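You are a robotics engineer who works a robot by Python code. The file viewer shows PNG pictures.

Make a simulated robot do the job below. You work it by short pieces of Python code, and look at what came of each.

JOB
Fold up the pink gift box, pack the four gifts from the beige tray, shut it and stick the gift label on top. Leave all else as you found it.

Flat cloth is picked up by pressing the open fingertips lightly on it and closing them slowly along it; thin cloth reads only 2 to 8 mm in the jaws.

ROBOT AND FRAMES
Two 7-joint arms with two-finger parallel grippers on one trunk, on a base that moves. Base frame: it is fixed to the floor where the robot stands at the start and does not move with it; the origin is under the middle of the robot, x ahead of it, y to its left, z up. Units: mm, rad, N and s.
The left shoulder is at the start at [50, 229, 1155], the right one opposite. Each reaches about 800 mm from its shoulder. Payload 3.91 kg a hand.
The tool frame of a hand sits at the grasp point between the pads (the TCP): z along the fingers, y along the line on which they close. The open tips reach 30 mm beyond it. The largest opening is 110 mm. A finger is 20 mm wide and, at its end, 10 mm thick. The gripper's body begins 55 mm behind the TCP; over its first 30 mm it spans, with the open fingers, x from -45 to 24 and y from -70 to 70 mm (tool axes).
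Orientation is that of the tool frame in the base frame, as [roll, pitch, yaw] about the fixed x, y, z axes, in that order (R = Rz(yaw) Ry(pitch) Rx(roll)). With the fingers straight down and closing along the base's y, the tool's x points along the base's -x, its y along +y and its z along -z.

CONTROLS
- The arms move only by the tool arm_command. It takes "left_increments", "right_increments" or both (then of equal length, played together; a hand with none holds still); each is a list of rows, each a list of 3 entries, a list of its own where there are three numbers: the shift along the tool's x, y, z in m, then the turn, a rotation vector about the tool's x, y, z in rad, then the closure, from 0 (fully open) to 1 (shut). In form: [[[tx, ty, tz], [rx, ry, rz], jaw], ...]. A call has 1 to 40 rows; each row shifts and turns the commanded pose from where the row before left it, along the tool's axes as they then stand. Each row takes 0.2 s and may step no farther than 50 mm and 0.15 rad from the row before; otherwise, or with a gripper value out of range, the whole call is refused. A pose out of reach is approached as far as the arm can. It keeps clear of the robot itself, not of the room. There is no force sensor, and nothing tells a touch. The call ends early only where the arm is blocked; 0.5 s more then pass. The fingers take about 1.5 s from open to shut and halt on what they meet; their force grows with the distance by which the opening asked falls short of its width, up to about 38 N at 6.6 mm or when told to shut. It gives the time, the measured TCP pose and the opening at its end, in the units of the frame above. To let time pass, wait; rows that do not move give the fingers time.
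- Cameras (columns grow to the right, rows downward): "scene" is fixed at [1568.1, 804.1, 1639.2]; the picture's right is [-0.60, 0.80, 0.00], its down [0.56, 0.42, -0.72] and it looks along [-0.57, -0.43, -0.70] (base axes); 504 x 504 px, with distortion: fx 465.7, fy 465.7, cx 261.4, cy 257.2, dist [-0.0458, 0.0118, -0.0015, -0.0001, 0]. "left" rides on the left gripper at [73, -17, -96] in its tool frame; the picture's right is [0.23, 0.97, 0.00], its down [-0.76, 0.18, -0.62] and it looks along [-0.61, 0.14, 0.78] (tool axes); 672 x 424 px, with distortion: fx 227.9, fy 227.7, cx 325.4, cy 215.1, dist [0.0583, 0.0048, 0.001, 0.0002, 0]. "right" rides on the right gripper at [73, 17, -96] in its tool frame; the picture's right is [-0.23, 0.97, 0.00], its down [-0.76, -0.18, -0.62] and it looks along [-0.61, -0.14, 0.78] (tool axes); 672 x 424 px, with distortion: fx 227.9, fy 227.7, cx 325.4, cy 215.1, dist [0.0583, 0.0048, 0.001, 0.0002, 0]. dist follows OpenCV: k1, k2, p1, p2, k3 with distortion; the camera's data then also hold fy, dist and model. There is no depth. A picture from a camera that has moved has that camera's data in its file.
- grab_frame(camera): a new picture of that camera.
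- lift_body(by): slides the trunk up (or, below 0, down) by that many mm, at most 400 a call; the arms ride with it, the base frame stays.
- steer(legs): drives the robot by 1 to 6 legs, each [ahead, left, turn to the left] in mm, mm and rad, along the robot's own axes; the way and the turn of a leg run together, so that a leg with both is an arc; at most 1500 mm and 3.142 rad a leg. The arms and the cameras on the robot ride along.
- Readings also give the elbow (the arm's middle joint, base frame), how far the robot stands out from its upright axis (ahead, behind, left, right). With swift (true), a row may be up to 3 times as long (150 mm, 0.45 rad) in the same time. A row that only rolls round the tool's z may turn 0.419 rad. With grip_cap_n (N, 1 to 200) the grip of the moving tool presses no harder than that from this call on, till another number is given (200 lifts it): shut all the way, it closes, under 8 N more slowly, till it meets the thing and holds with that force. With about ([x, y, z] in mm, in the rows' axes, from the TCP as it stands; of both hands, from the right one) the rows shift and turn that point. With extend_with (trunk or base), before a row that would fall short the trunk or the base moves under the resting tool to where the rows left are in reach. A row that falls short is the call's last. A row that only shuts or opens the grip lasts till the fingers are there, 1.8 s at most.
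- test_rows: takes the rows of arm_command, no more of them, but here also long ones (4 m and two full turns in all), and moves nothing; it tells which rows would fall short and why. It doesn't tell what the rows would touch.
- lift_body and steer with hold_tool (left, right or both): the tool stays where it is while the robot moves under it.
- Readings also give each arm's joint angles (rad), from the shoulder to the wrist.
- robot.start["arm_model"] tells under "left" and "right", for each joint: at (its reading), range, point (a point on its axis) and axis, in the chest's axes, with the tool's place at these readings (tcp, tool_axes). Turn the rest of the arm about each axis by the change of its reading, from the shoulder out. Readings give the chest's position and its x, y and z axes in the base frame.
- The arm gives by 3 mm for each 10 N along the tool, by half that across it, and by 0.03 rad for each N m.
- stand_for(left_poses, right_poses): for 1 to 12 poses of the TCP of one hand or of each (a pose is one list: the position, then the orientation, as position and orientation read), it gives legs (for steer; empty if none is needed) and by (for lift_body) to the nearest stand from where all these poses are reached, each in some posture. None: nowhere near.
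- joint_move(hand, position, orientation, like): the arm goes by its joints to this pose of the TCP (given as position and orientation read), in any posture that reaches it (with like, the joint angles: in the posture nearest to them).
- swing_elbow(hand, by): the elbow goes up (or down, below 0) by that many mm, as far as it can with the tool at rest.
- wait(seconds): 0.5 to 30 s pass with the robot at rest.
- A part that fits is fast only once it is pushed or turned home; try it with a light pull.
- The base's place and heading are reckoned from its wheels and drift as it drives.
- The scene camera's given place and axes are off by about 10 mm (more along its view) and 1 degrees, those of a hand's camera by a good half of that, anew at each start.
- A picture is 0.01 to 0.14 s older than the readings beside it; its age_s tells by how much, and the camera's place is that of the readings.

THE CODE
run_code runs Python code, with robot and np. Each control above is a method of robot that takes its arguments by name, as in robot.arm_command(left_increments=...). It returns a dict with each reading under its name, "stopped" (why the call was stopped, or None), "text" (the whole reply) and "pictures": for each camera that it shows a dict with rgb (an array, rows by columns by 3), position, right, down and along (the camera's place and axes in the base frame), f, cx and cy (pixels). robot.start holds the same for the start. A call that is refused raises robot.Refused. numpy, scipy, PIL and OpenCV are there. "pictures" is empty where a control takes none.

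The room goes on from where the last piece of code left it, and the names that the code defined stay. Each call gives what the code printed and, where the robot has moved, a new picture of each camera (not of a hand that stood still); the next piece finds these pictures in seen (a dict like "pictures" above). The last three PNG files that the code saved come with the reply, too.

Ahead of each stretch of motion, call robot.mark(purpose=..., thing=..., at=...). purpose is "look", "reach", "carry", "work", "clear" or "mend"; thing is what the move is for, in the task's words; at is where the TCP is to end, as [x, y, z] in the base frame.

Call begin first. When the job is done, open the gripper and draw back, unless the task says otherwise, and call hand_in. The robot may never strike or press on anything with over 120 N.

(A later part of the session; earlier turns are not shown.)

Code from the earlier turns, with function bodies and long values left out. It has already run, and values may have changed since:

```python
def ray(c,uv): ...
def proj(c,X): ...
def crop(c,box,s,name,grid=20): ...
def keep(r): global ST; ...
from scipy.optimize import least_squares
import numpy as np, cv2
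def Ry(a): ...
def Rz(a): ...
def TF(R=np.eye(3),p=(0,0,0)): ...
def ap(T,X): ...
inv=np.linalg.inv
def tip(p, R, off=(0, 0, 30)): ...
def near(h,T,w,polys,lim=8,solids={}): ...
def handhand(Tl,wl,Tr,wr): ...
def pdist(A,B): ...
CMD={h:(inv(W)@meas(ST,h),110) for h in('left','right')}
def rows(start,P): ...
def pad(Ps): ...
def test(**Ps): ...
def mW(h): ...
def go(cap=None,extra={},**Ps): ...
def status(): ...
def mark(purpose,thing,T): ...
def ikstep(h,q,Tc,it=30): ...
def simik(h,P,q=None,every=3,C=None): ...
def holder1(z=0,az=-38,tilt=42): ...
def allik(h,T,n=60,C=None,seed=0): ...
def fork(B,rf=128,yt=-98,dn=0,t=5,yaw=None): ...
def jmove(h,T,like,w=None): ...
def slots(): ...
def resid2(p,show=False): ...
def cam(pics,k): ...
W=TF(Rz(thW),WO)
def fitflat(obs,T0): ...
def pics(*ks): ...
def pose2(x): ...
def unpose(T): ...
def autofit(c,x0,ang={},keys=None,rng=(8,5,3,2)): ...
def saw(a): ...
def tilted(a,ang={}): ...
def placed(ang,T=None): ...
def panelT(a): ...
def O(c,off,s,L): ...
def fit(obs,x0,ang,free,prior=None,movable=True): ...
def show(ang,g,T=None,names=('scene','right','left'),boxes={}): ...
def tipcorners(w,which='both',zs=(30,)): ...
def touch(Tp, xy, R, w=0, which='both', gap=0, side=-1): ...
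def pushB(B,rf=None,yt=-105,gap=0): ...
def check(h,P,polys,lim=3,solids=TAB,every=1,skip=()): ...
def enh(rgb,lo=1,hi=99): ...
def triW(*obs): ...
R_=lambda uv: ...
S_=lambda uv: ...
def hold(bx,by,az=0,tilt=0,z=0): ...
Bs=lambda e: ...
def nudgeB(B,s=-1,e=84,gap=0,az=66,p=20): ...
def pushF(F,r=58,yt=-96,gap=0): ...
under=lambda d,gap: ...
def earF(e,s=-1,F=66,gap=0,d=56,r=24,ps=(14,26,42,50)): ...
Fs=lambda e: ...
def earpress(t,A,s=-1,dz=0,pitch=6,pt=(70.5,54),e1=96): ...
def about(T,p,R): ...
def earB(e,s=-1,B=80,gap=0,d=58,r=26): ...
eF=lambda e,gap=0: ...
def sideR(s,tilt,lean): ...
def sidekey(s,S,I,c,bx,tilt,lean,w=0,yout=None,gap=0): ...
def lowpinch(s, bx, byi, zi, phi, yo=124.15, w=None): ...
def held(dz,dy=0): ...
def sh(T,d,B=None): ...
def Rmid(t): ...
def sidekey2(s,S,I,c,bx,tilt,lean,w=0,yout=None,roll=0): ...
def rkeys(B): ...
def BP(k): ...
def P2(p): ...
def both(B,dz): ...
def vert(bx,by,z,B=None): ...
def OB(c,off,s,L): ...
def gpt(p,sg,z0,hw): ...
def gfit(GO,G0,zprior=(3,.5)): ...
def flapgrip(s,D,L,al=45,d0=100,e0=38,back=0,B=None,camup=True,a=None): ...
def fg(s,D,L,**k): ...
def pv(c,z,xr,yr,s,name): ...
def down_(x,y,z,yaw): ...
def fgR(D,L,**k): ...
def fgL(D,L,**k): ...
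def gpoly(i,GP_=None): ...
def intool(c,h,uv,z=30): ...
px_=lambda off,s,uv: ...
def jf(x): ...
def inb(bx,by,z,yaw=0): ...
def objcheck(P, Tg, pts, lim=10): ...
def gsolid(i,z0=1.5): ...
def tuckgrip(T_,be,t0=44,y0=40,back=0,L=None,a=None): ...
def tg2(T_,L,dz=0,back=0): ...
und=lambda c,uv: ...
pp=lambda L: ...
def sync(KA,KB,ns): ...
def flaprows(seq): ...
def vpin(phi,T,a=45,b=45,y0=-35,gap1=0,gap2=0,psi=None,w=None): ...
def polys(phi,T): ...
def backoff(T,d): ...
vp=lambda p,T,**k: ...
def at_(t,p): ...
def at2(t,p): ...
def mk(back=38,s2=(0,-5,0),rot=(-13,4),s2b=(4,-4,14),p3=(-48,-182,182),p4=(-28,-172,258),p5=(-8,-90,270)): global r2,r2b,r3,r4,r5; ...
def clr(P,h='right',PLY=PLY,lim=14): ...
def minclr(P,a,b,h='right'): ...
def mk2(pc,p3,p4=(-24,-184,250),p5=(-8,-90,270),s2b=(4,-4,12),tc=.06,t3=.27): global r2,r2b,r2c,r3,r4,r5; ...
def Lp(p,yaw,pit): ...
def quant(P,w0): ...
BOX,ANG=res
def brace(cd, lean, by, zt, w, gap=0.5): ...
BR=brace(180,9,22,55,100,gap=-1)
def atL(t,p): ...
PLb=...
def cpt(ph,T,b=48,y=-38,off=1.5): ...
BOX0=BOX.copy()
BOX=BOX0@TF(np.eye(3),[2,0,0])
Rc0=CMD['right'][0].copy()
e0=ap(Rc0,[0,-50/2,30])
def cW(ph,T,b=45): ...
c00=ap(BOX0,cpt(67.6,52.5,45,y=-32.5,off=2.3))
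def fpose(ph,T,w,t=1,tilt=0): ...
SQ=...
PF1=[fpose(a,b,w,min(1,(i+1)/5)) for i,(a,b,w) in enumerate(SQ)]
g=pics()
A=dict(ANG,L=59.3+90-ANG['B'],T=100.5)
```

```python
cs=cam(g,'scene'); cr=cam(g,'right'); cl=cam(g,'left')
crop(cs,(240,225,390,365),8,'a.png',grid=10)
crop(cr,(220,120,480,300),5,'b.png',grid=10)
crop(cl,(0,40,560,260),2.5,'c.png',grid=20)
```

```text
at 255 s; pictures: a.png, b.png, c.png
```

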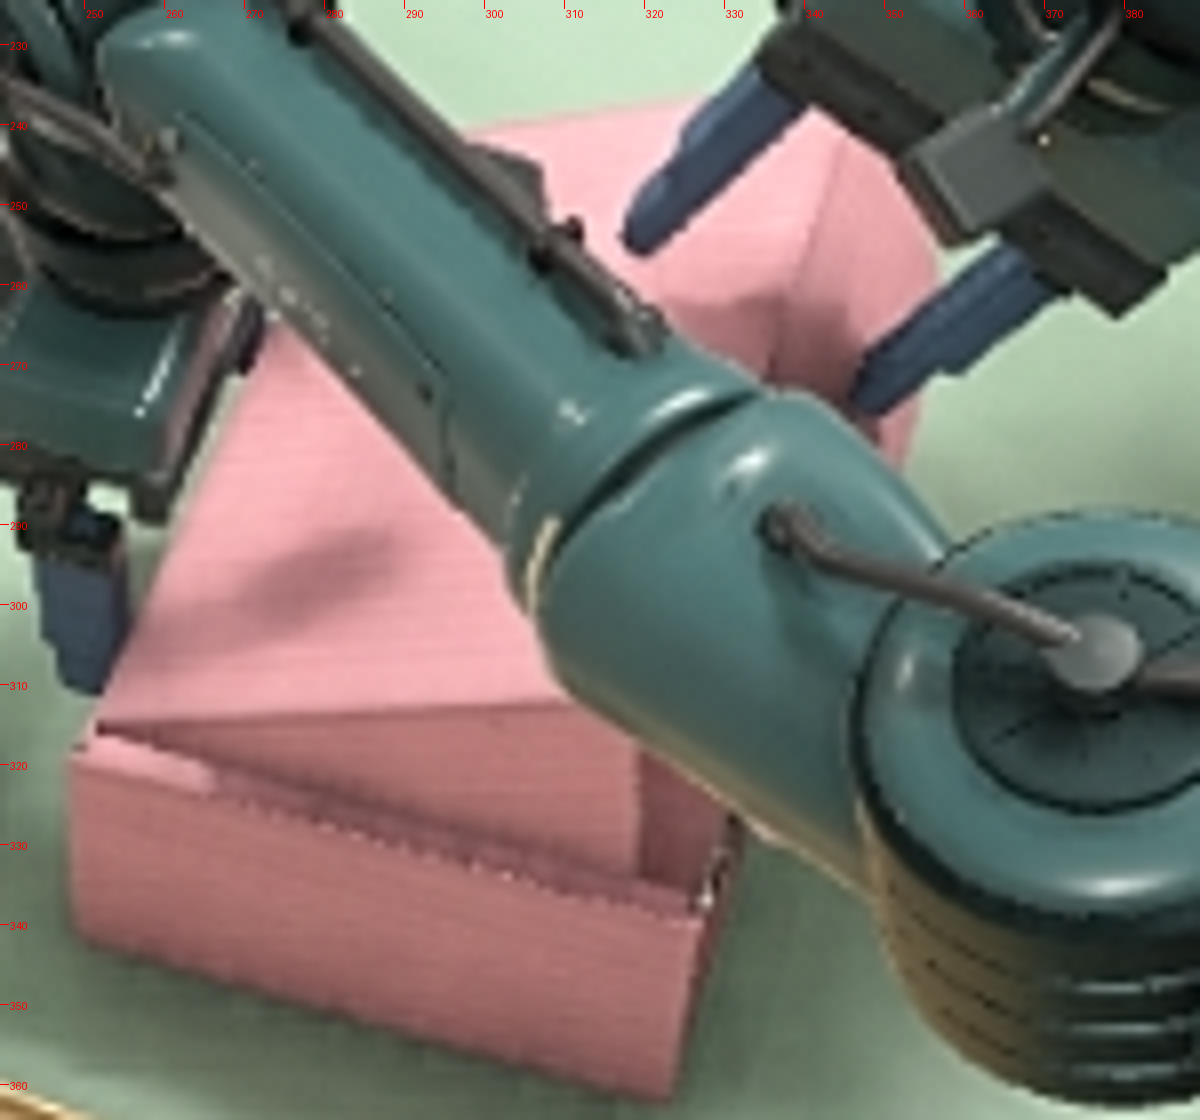

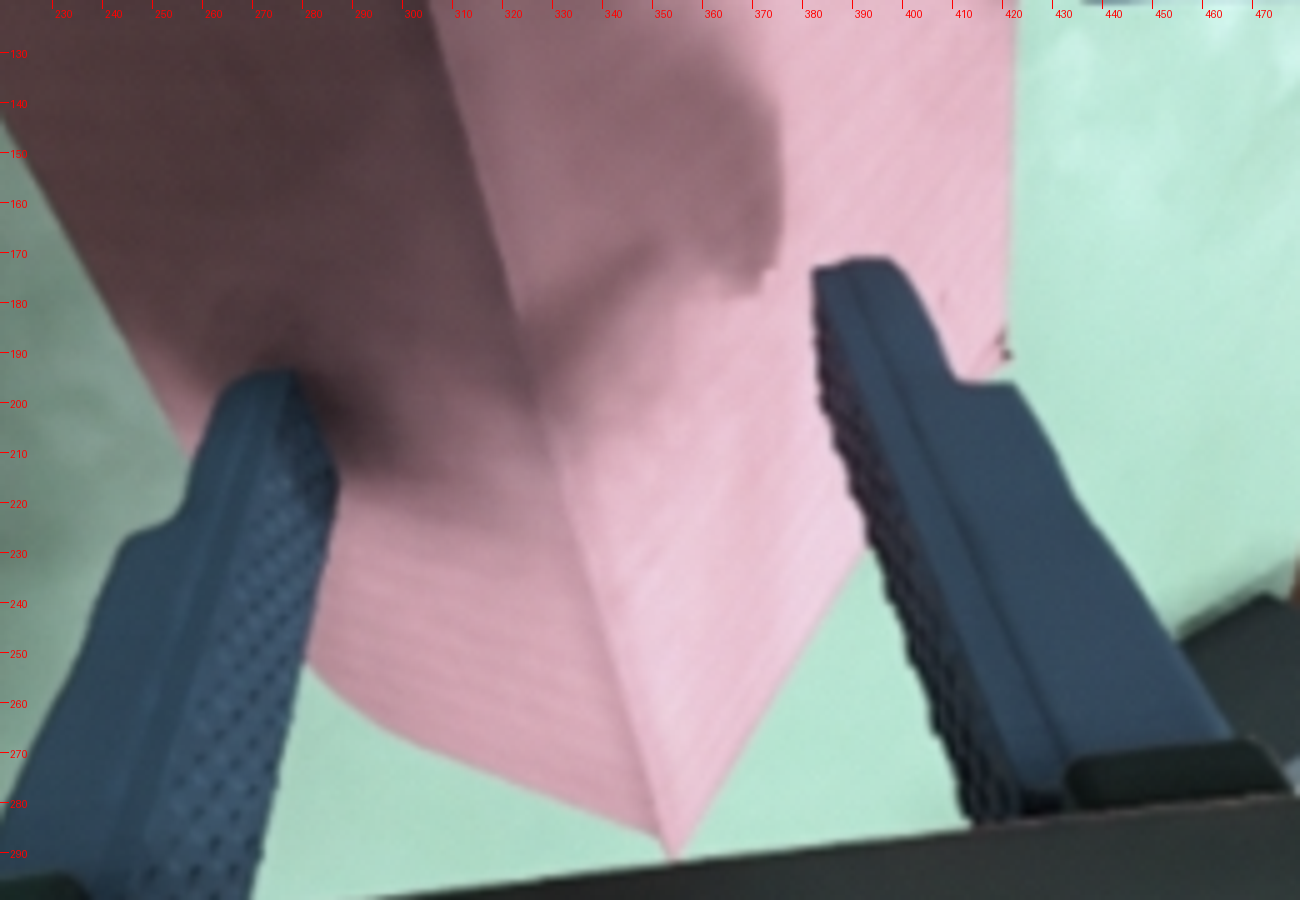

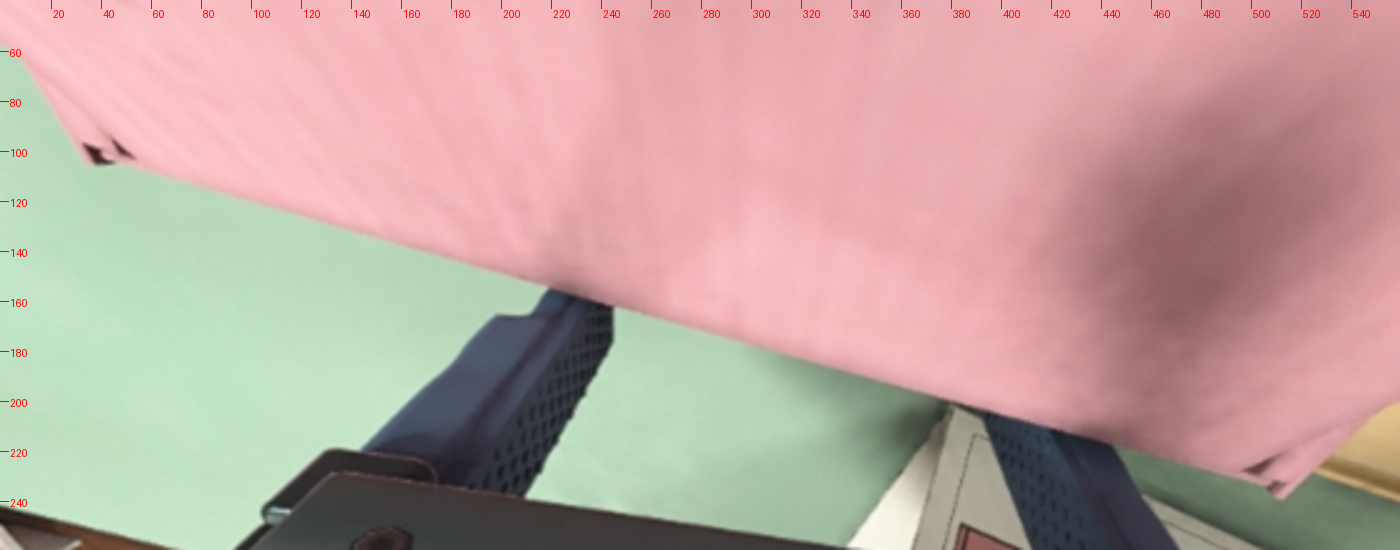

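```python
def fit2(pts,lines,x0,ang,free,verbose=True):
    def pw(x,pn,xy):
        A=dict(ang); A.update(zip(free,x[3:]))
        return np.ravel(ap(W@pose2(x[:3])@panelT(A)[pn],[xy[0],xy[1],0]))
    def f(x):
        r=[]
        for c,pn,xy,uv in pts: r+=list(np.ravel(proj(c,pw(x,pn,xy)))-uv)
        for c,pn,(a,b),uv in lines:
            A_,B_=pw(x,pn,a),pw(x,pn,b); o=np.array(c['position']); n=np.cross(A_-o,B_-o); n/=np.linalg.norm(n)
            d=ray(c,uv); d=np.ravel(d[1] if isinstance(d,tuple) else d); d=d/np.linalg.norm(d)
            r.append(n@d*(465 if c['rgb'].shape[0]==504 else 228))
        return np.array(r)
    s=least_squares(f,np.r_[x0,[ang[k] for k in free]],loss='soft_l1')
    A=dict(ang); A.update({k:round(float(v),1) for k,v in zip(free,s.x[3:])})
    if verbose: print('pose',s.x[:3],{k:A[k] for k in free},'phi',A['B']+A['L']-90,'\nres',s.fun.round(1))
    return pose2(s.x[:3]),A
print(type(cs),list(cs.keys()) if isinstance(cs,dict) else '', ray(cs,(100,100)))
```

```text
<class 'dict'> ['position', 'right', 'down', 'along', 'f', 'cx', 'cy', 'fy', 'dist', 'model', 'age_s', 'rgb'] [[-0.48 -0.77 -0.41]]
at 255 s; pictures: none, as the robot has not moved
```

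```python
P_=O(cs,(240,225),8,[('base',(79,123),(76,930)),('Sl',(79,200.5),(68,755)),('base',(-79,123),(672,1100)),('Sl',(-79,200.5),(702,922)),('L',(157.5,112),(95,722))])
P_+=O(cr,(220,120),5,[('L',(311.5,-112),(676,866)),('Sr',(79,-200.5),(1012,362))])
P_+=O(cl,(0,40),2.5,[('Sr',(79,-200.5),(90,165)),('Sl',(79,200.5),(1283,499))])
TIP=((385,-88),(385,88)); CRE=((311.5,-110),(311.5,110))
L_=O(cs,(240,225),8,[('L',((157.5,112),(311.5,112)),(560,701)),('L',((157.5,-112),(311.5,-112)),(690,100)),('L',CRE,(830,180)),('T',TIP,(910,450))])
L_+=O(cr,(220,120),5,[('T',TIP,(2,130)),('T',TIP,(190,455)),('L',CRE,(432,2)),('L',CRE,(530,380))])
L_+=[(cr,'T',TIP,np.array([141.,0.]))]
BOX,ANG=fit2(P_,L_,[240,188,4],dict(ANG,L=62,T=88),['B','L','T'])
show(ANG,g,T=BOX,names=('scene','right'))
ph=ANG['B']+ANG['L']-90
print(near('right',mW('right'),63,polys(ph,ANG['T']),lim=25),near('left',mW('left'),99.2,polys(ph,ANG['T']),lim=6))
Tn=inv(BOX)@mW('right'); e=ap(Tn,[0,-63/2,30]); print('front edge',e,'rear',ap(Tn,[0,63/2,30]),'in tuck frame',ap(inv(panelT(ANG)['T']),e),'tip',ap(panelT(ANG)['T'],[385,0,0]))
```

```text
pose [240.79 189.6    4.66] {'B': 92.3, 'L': 62.4, 'T': 88.6} phi 64.69999999999999 
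res [ 0.2  0.6 -0.1 -0.2 -1.3 -0.  -1.7 -0.  -0.2 -0.8 -0.4  0.1 -0.7  0.4 -2.1  0.8  3.4  1.4  1.   0.8 -0.7 -0.8 -1.1  0.2  1.  -0.9  1.3]
{'f+t:L': 16.1, 'f-t:T': 3.7, 'f-r:T': 24.3} {'f+t:B': 0.2, 'f+r:B': 1.0, 'f-t:B': -0.4, 'f+r:L': 1.2, 'f-t:L': 0.1}
front edge [-82.52 -32.96 115.55] rear [-27.54 -34.28 146.28] in tuck frame [346.73 -32.96  -2.61] tip [-97.39   0.    80.18]
at 255 s; pictures: a.png, b.png
```

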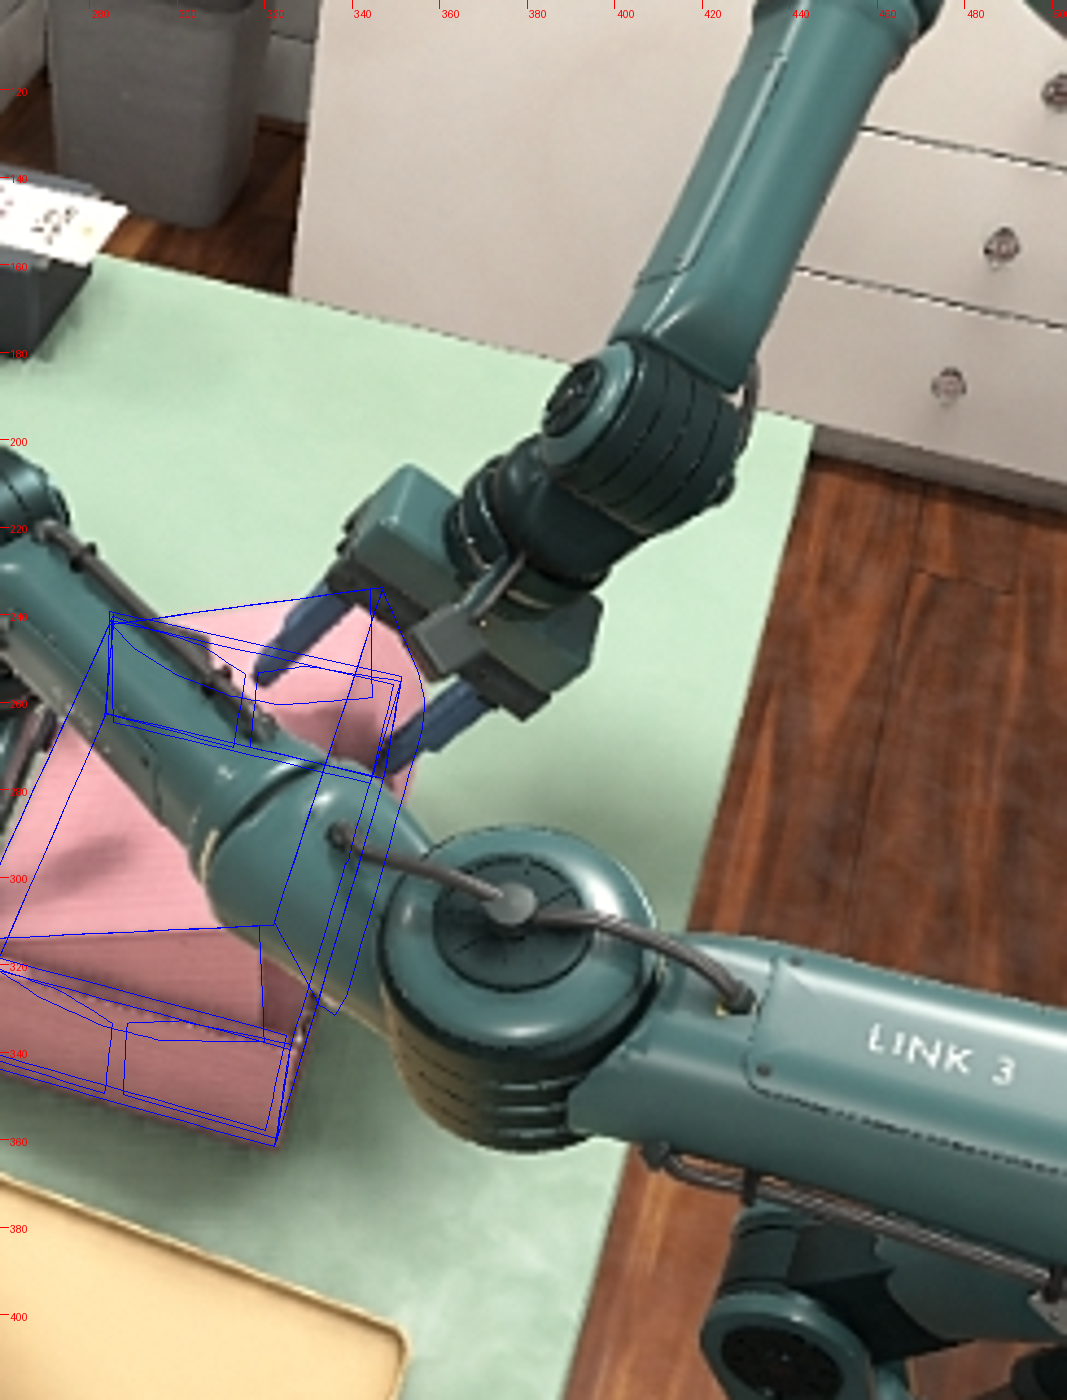

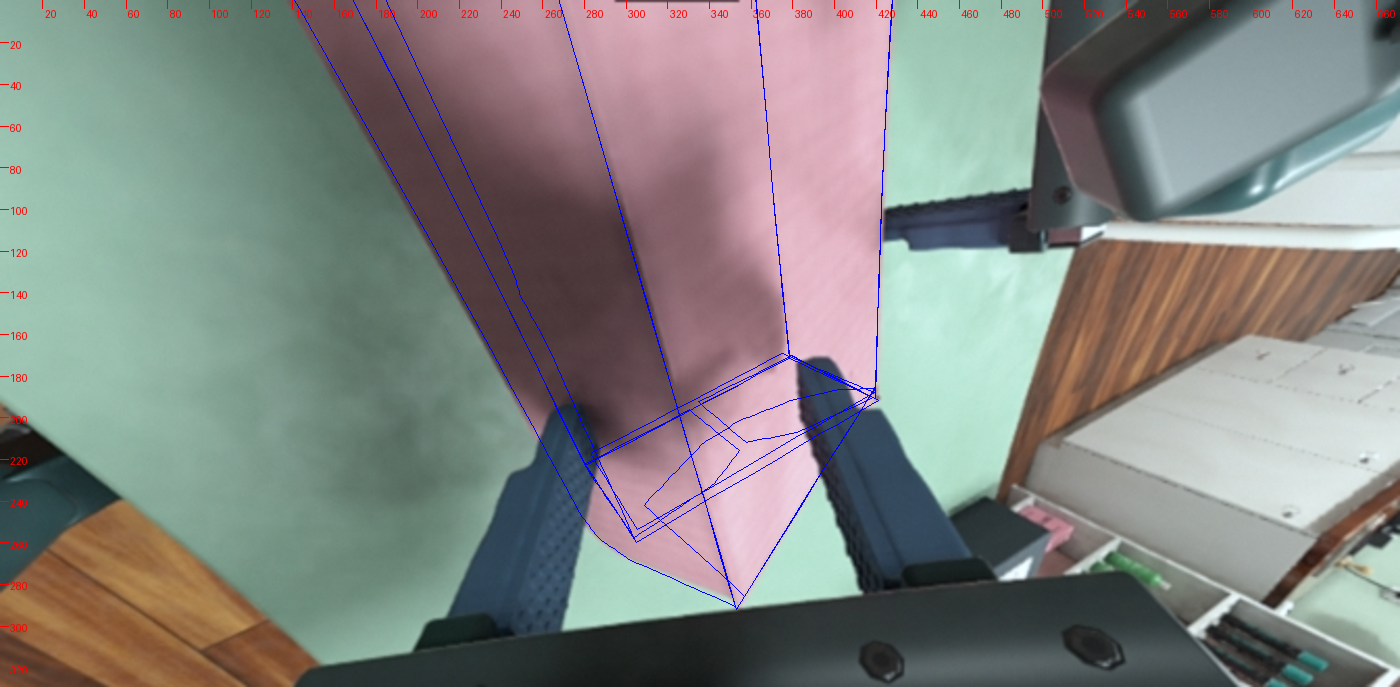

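```python
Rc0=CMD['right'][0].copy(); w0=CMD['right'][1]; e0=ap(Rc0,[0,-w0/2,30])
def cW(ph,T,b=35): return ap(BOX,cpt(ph,T,b,y=-33,off=2.6))
c00=cW(64.7,88.6)
def fpose(ph,T,w,tilt=0,b=35):
    R=Rz(4.66)@Ry(-tilt)@Rz(-4.66)@Rc0[:3,:3]
    return (tip(np.ravel(e0+cW(ph,T,b)-c00),R,(0,-w/2,30)),w)
SQ=[(63.5,89.5,63),(61.8,91.5,63),(60,95,59),(58.5,99.5,55),(57.5,104.5,51),(57,109,51),(57,112,47.5),(57.2,113,47.5)]
PF2=[fpose(*s) for s in SQ]
for (a,b,w),(T,w) in zip(SQ,PF2):
    Tm=sh(T,(-2.9,-0.6,-0.1))
    print(a,b,T[:3,3].round(1),w,'tip',ap(panelT(dict(ANG,L=a+90-ANG['B'],T=b))['T'],[385,0,0]).round(1),near('right',Tm,w,polys(a,b),lim=20),handhand(mW('left'),100,Tm,w),near('left',mW('left'),100,{'L':polys(a,b)['L']},lim=25).get('cam:L'))
test(right=PF2)
```

```text
63.5 89.5 [178.2 151.4 160.2] 63 tip [-96.3   0.   83.3] {'f+t:L': 17.2, 'f-t:T': 3.3} 25.0 None
61.8 91.5 [180.5 151.6 164.2] 63 tip [-93.9   0.   87.1] {'f+t:L': 18.1, 'f-t:T': 3.3} 23.1 None
60 95 [182.  151.7 166.8] 59 tip [-89.6   0.   90.4] {'f+t:L': 15.6, 'f-t:T': 3.3} 22.8 None
58.5 99.5 [183.9 151.9 168.4] 55 tip [-84.    0.   92.3] {'f+t:L': 12.9, 'f-t:T': 3.3} 22.5 None
57.5 104.5 [185.8 152.1 168.6] 51 tip [-77.8   0.   92.7] {'f+t:L': 10.1, 'f-t:T': 3.3} 22.6 24.5
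57 109 [188.8 152.4 168.8] 51 tip [-72.2   0.   92.4] {'f+t:L': 10.9, 'f-t:T': 3.3} 21.6 23.4
57 112 [189.  152.4 167.4] 47.5 tip [-68.4   0.   91.5] {'f+t:L': 8.4, 'f+r:L': 19.6, 'f-t:T': 3.3, 'f-r:T': 19.5} 22.3 23.4
57.2 113 [189.4 152.4 166.7] 47.5 tip [-67.2   0.   90.7] {'f+t:L': 8.4, 'f+r:L': 19.8, 'f-t:T': 3.3, 'f-r:T': 19.1} 22.3 23.9
every row is in reach
at 255 s; pictures: scene
```

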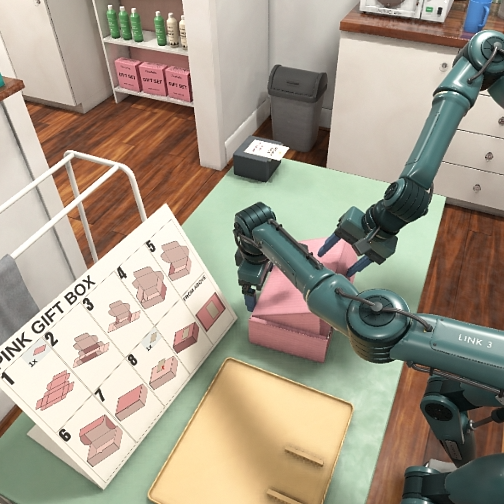

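```python
mark('work','tuck of the gift box',PF2[-1][0])
go(right=PF2)
g=pics()
A=dict(ANG,L=57.2+90-ANG['B'],T=113)
show(A,g,T=BOX,names=('scene','right'))
```

```text
left W [324.84 222.    85.5 ] err [2.62 2.08 0.87] rot [ 0.17 -0.45  0.38] w 99.2 q [1.39, 0.02, -1.37, 0.63, 1.43, -1.44, 0.65]
right W [186.23 152.45 167.8 ] err [-3.19  0.    1.09] rot [0.39 0.26 0.28] w 48.0 q [2.11, 0.25, -2.18, 1.9, -1.77, 0.96, 0.08]
t 257.3 chest [-295.84  185.15  337.6 ]
at 257 s; pictures: scene, right, a.png, b.png
```

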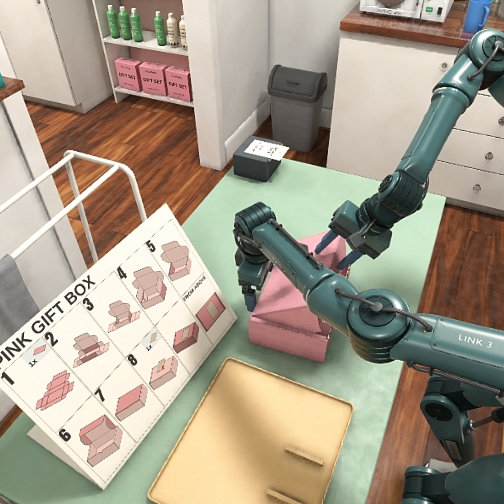

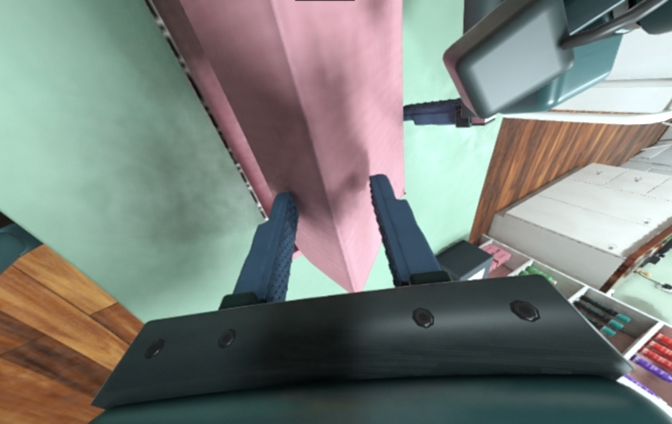

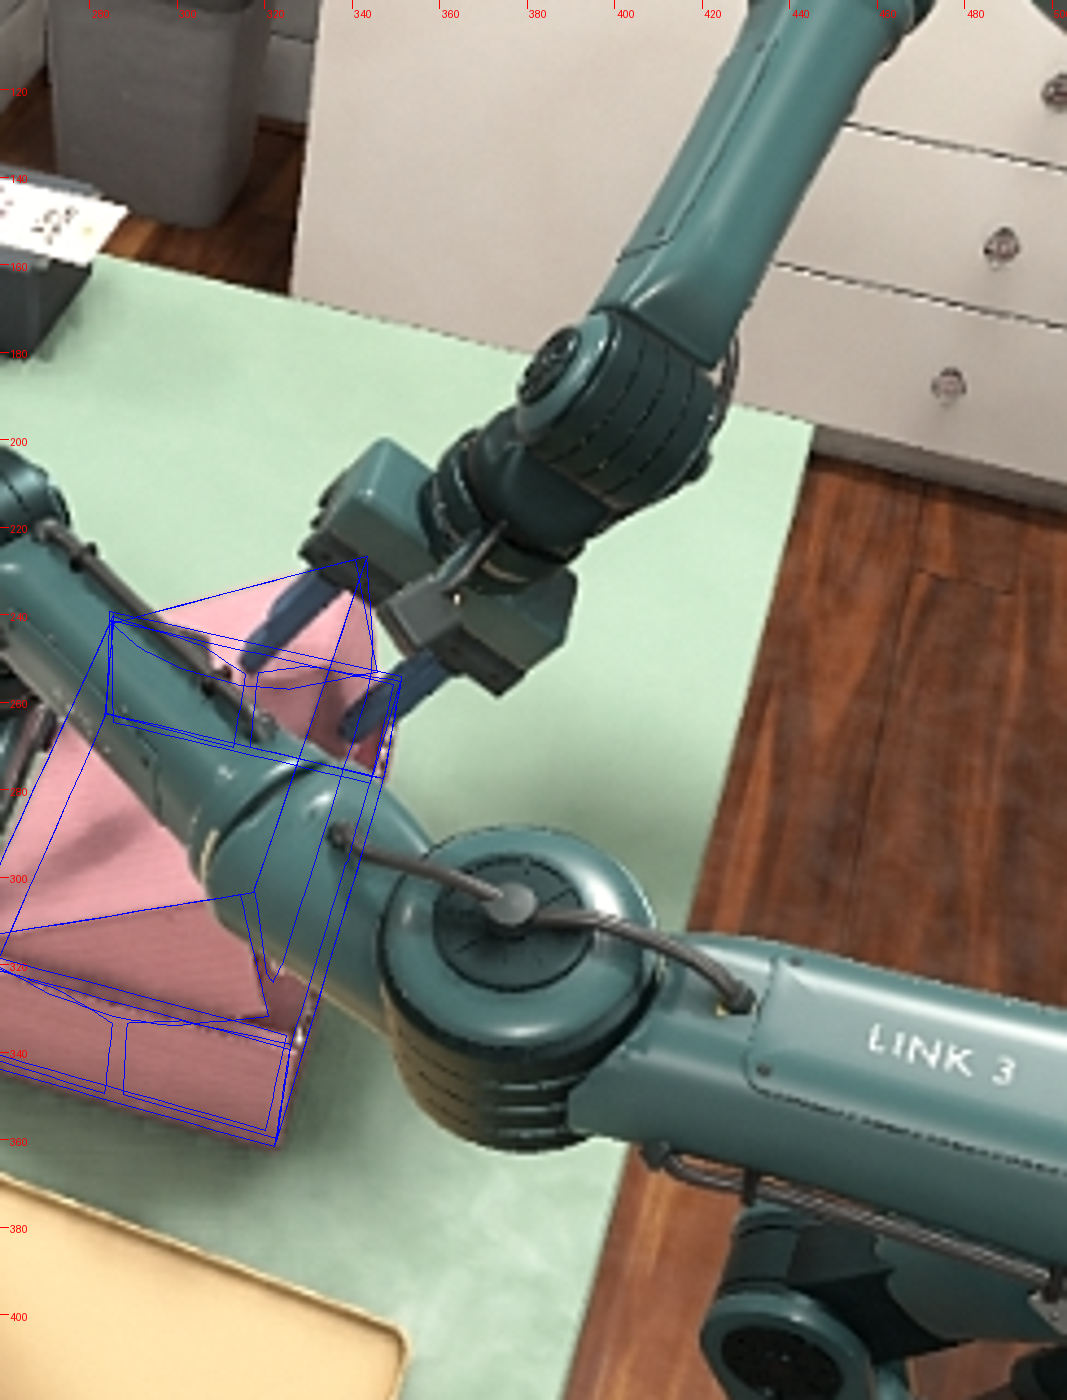

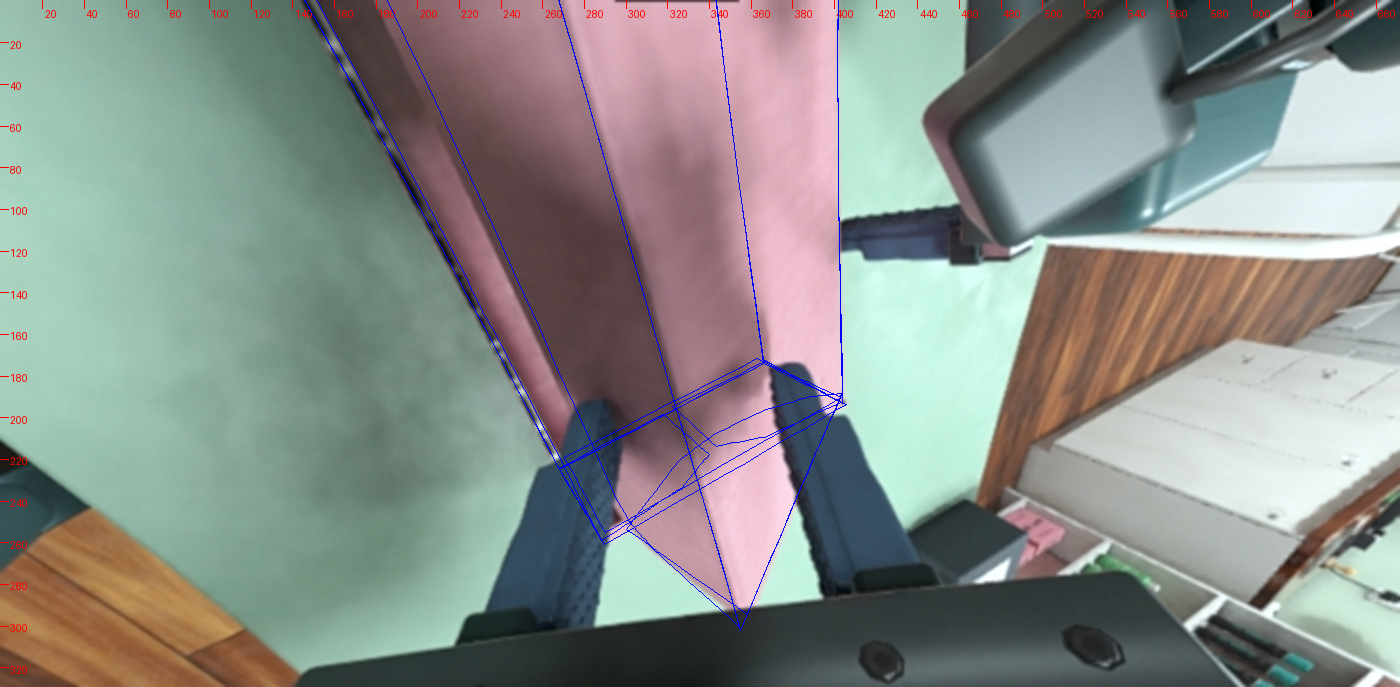

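```python
Rr=CMD['right'][0][:3,:3].copy()
def lidpt(ph,r=116,y=-34,off=2.6):
    h=np.ravel(ap(panelT(ANG)['B'],[157.5,y,0])); a=np.radians(ph)
    return h+r*np.array([-np.sin(a),0,np.cos(a)])+off*np.array([np.cos(a),0,np.sin(a)])
def rpose(ph,w,d=(0,0,0),r=116):
    return (tip(np.ravel(ap(BOX,lidpt(ph,r)+np.array(d))),Rr,(0,w/2,30)),w)
SQ=[(59,113,47.5),(62,113,47.5),(65,111,47.5),(68,108,47.5),(70.5,105.5,47.5)]
PF3=[fpose(*s) for s in SQ]
print('rear edge',ap(inv(BOX)@PF3[-1][0],[0,47.5/2,30]),lidpt(71))
RQ=[(73,55,(2,0,-1)),(75,62,(0,0,-1.5)),(77.5,62,(-1,0,-2)),(80,62,(-2,0,-2)),(82,62,(-2,0,-2))]
PF3+=[rpose(*s) for s in RQ]
for (a,b),(T,w) in zip([s[:2] for s in SQ]+[(s[0],178-s[0]) for s in RQ],PF3):
    Tm=sh(T,(-2,0,1))
    print(a,b,T[:3,3].round(1),w,near('right',Tm,w,polys(a,b),lim=14),handhand(mW('left'),100,Tm,w))
test(right=PF3)
```

```text
rear edge [-30.97 -33.58 119.65] [-31.88 -34.   119.81]
59 113 [187.9 152.3 162.3] 47.5 {'f+t:L': 9.0, 'f-t:T': 3.1} 22.7
62 113 [185.8 152.1 154.9] 47.5 {'f+t:L': 7.9, 'f-t:T': 3.0} 23.4
65 111 [182.8 151.9 147.6] 47.5 {'f+t:L': 6.0, 'f-t:T': 3.0} 24.7
68 108 [179.6 151.6 140.2] 47.5 {'f+t:L': 4.1, 'f-t:T': 3.0} 25.4
70.5 105.5 [177.2 151.5 133.9] 47.5 {'f-t:F': 13.5, 'f+t:L': 2.4, 'f-t:T': 3.0} 27.2
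73 105 [173.7 150.8 127.4] 55 {'f-t:F': 9.1, 'f+t:L': 3.0, 'f-t:T': 8.1} 30.2
75 103 [167.5 150.4 121.3] 62 {'f-t:F': 11.0, 'f+t:L': 2.1} 35.7
77.5 100.5 [165.2 150.2 115.9] 62 {'f-t:F': 13.3, 'f+t:L': 1.9} 37.7
80 98 [163.1 150.  110.9] 62 {'f+t:L': 1.6} 39.8
82 96 [162.4 149.9 106.9] 62 {'f+t:L': 1.6} 40.2
every row is in reach
at 257 s; pictures: scene
```

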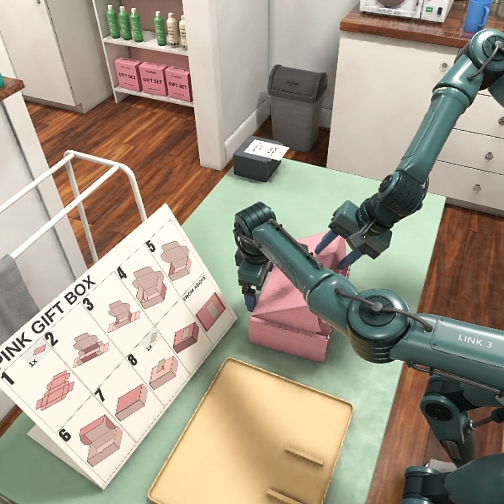

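```python
mark('work','lid of the gift box',PF3[-1][0])
go(right=PF3)
g=pics()
A=dict(ANG,L=82+90-ANG['B'],T=98)
show(A,g,T=BOX)
```

```text
left W [320.82 220.71  86.1 ] err [-1.4   0.79  1.47] rot [ 0.1  -0.17 -0.19] w 99.2 q [1.41, 0.03, -1.43, 0.63, 1.48, -1.43, 0.65]
right W [162.54 150.71 120.2 ] err [ 0.15  0.76 13.25] rot [ 0.44 -0.55 -0.01] w 59.7 q [2.04, 0.21, -2.24, 1.98, -1.96, 0.94, 0.29]
t 259.9 chest [-296.09  185.83  336.9 ]
at 260 s; pictures: scene, right, a.png, b.png, c.png
```

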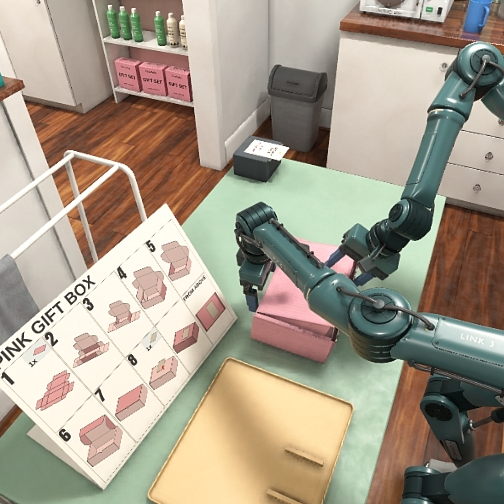

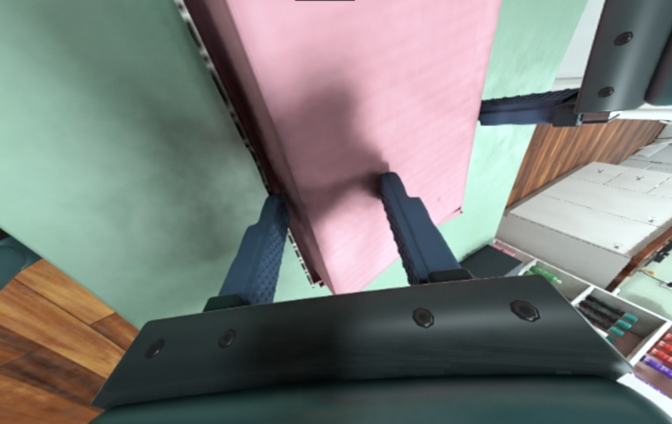

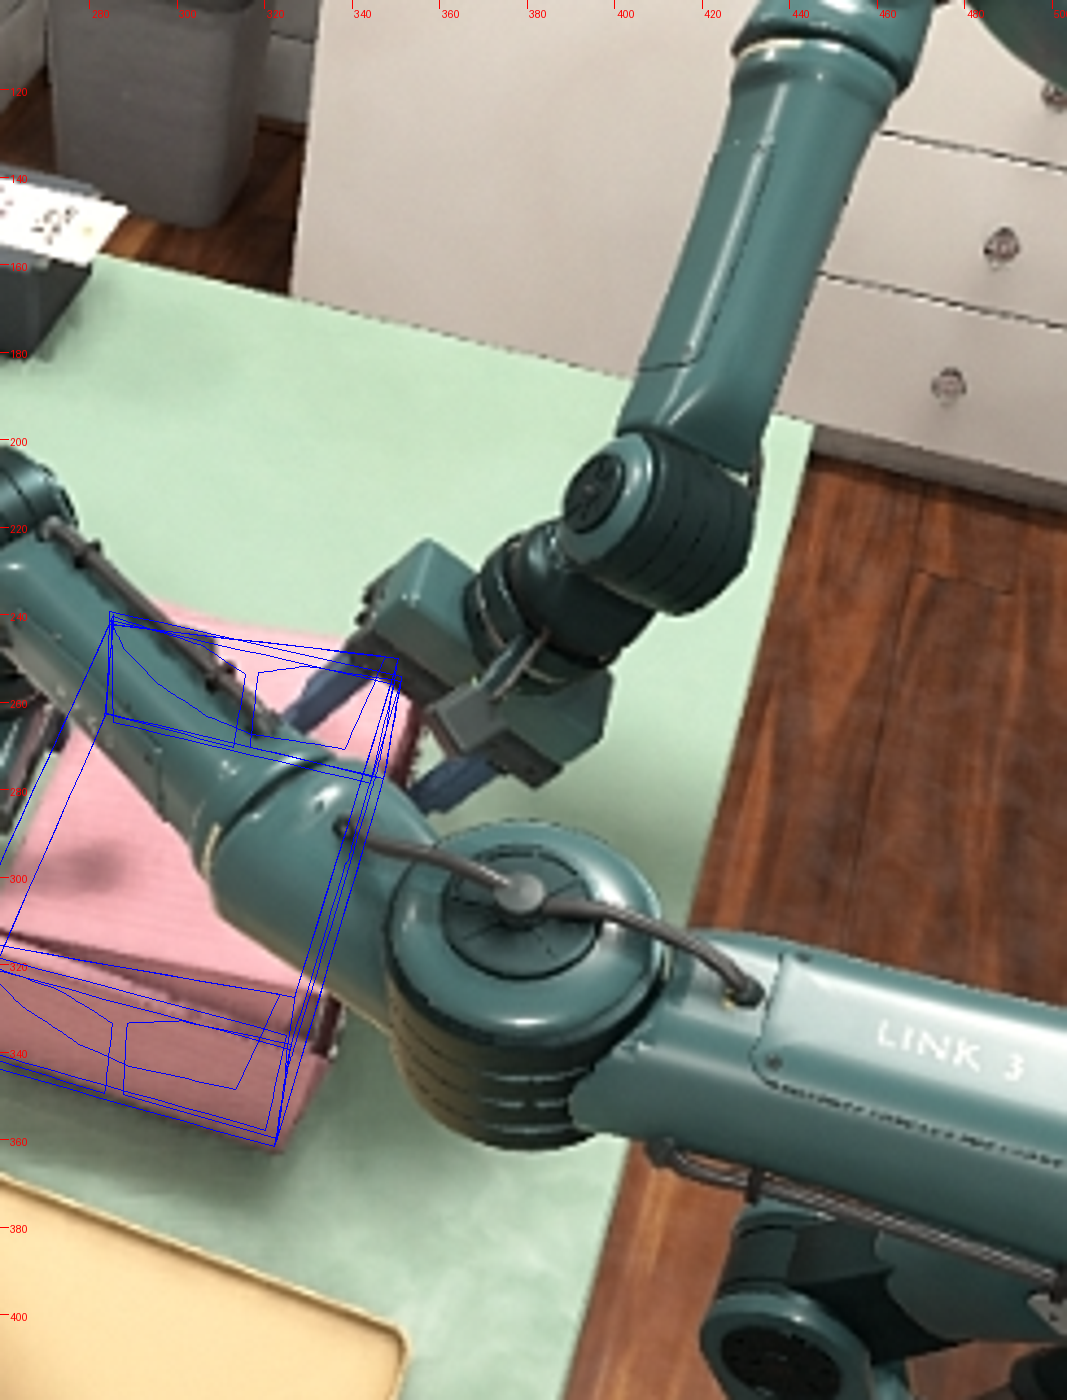

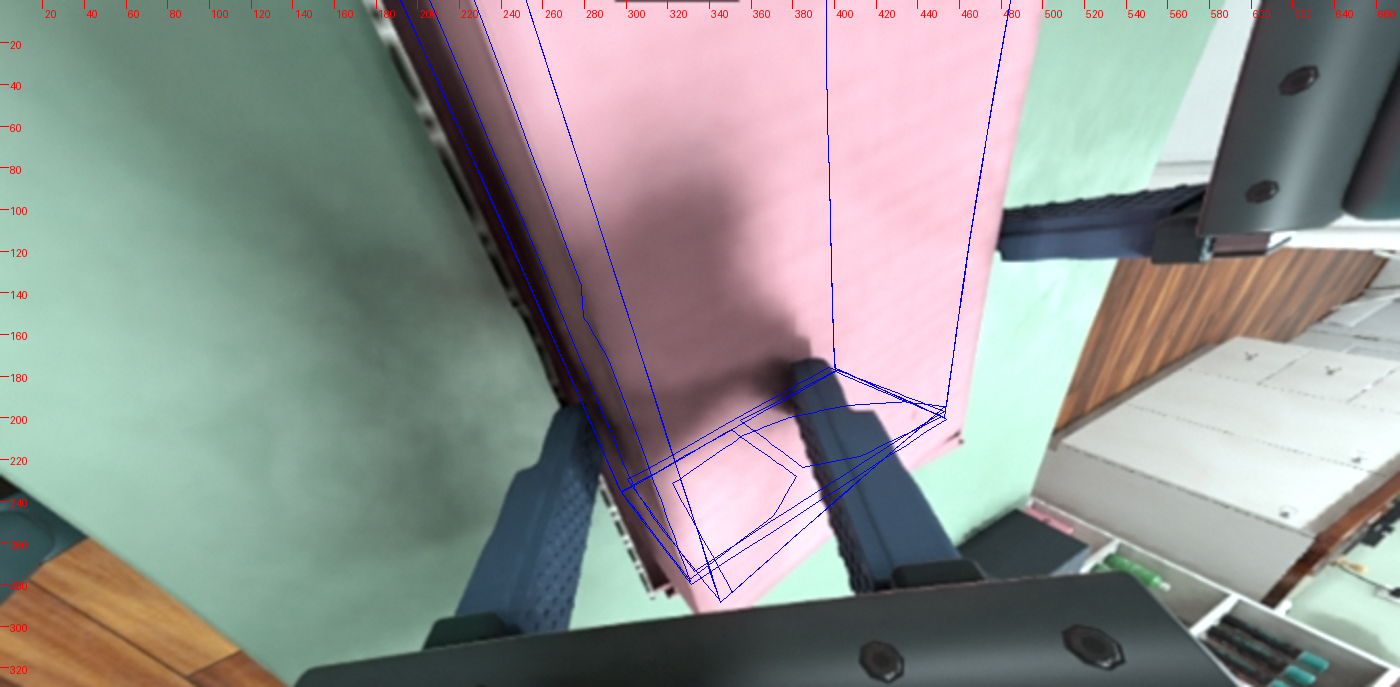

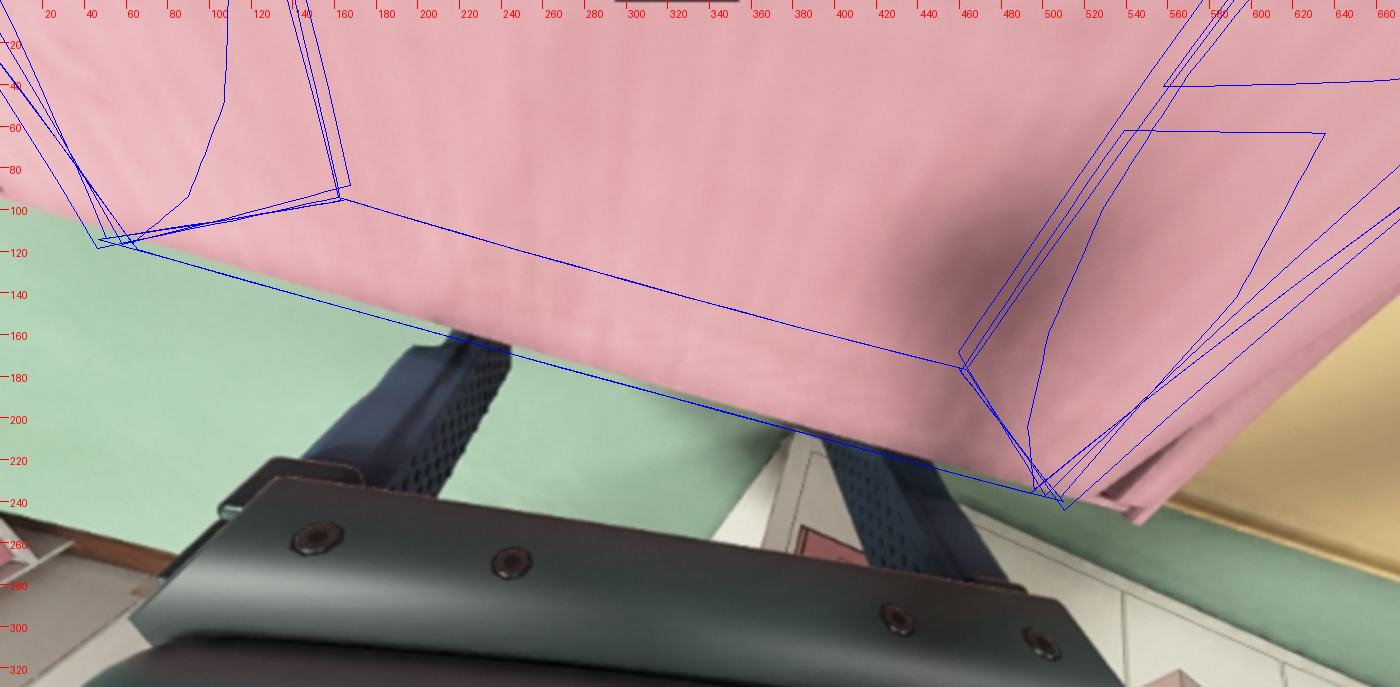

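```python
cs=cam(g,'scene'); cr=cam(g,'right'); cl=cam(g,'left')
crop(cs,(240,225,390,365),8,'a.png',grid=10)
crop(cr,(200,110,480,300),5,'b.png',grid=10)
crop(cl,(0,40,672,280),2,'c.png',grid=20)
print(ST.get('stopped'), str(ST.get('text'))[:1500])
```

```text
None time: 259.9
left_position: [1037.8, 398.2, 905.6]
left_orientation: [-2.986, 0.003, 1.871]
left_grip_width: 99.2
left_joint angles: [1.41, 0.028, -1.426, 0.63, 1.485, -1.426, 0.651]
left_elbow: [1152.7, 692.0, 1109.0]
right_position: [932.3, 535.4, 939.7]
right_orientation: [2.612, -0.007, 0.3]
right_grip_width: 59.7
right_joint angles: [2.039, 0.209, -2.244, 1.976, -1.958, 0.941, 0.286]
right_elbow: [665.0, 605.3, 1285.5]
right joints allow a turn about the tool's z of: [3.665, -3.491]
trunk travel left (down, up): [-376.0, 127.0]
robot x, y, heading: [858.6, 984.7, -1.334]
stands out: [662.0, 295.0, 295.0, 343.0]
chest position: [857.8, 989.3, 1156.4]
chest axes: [[0.2329, -0.9725, 0.0022], [0.9725, 0.2329, 0.0001], [-0.0006, 0.0021, 1.0]]
at 260 s; pictures: a.png, b.png, c.png
```

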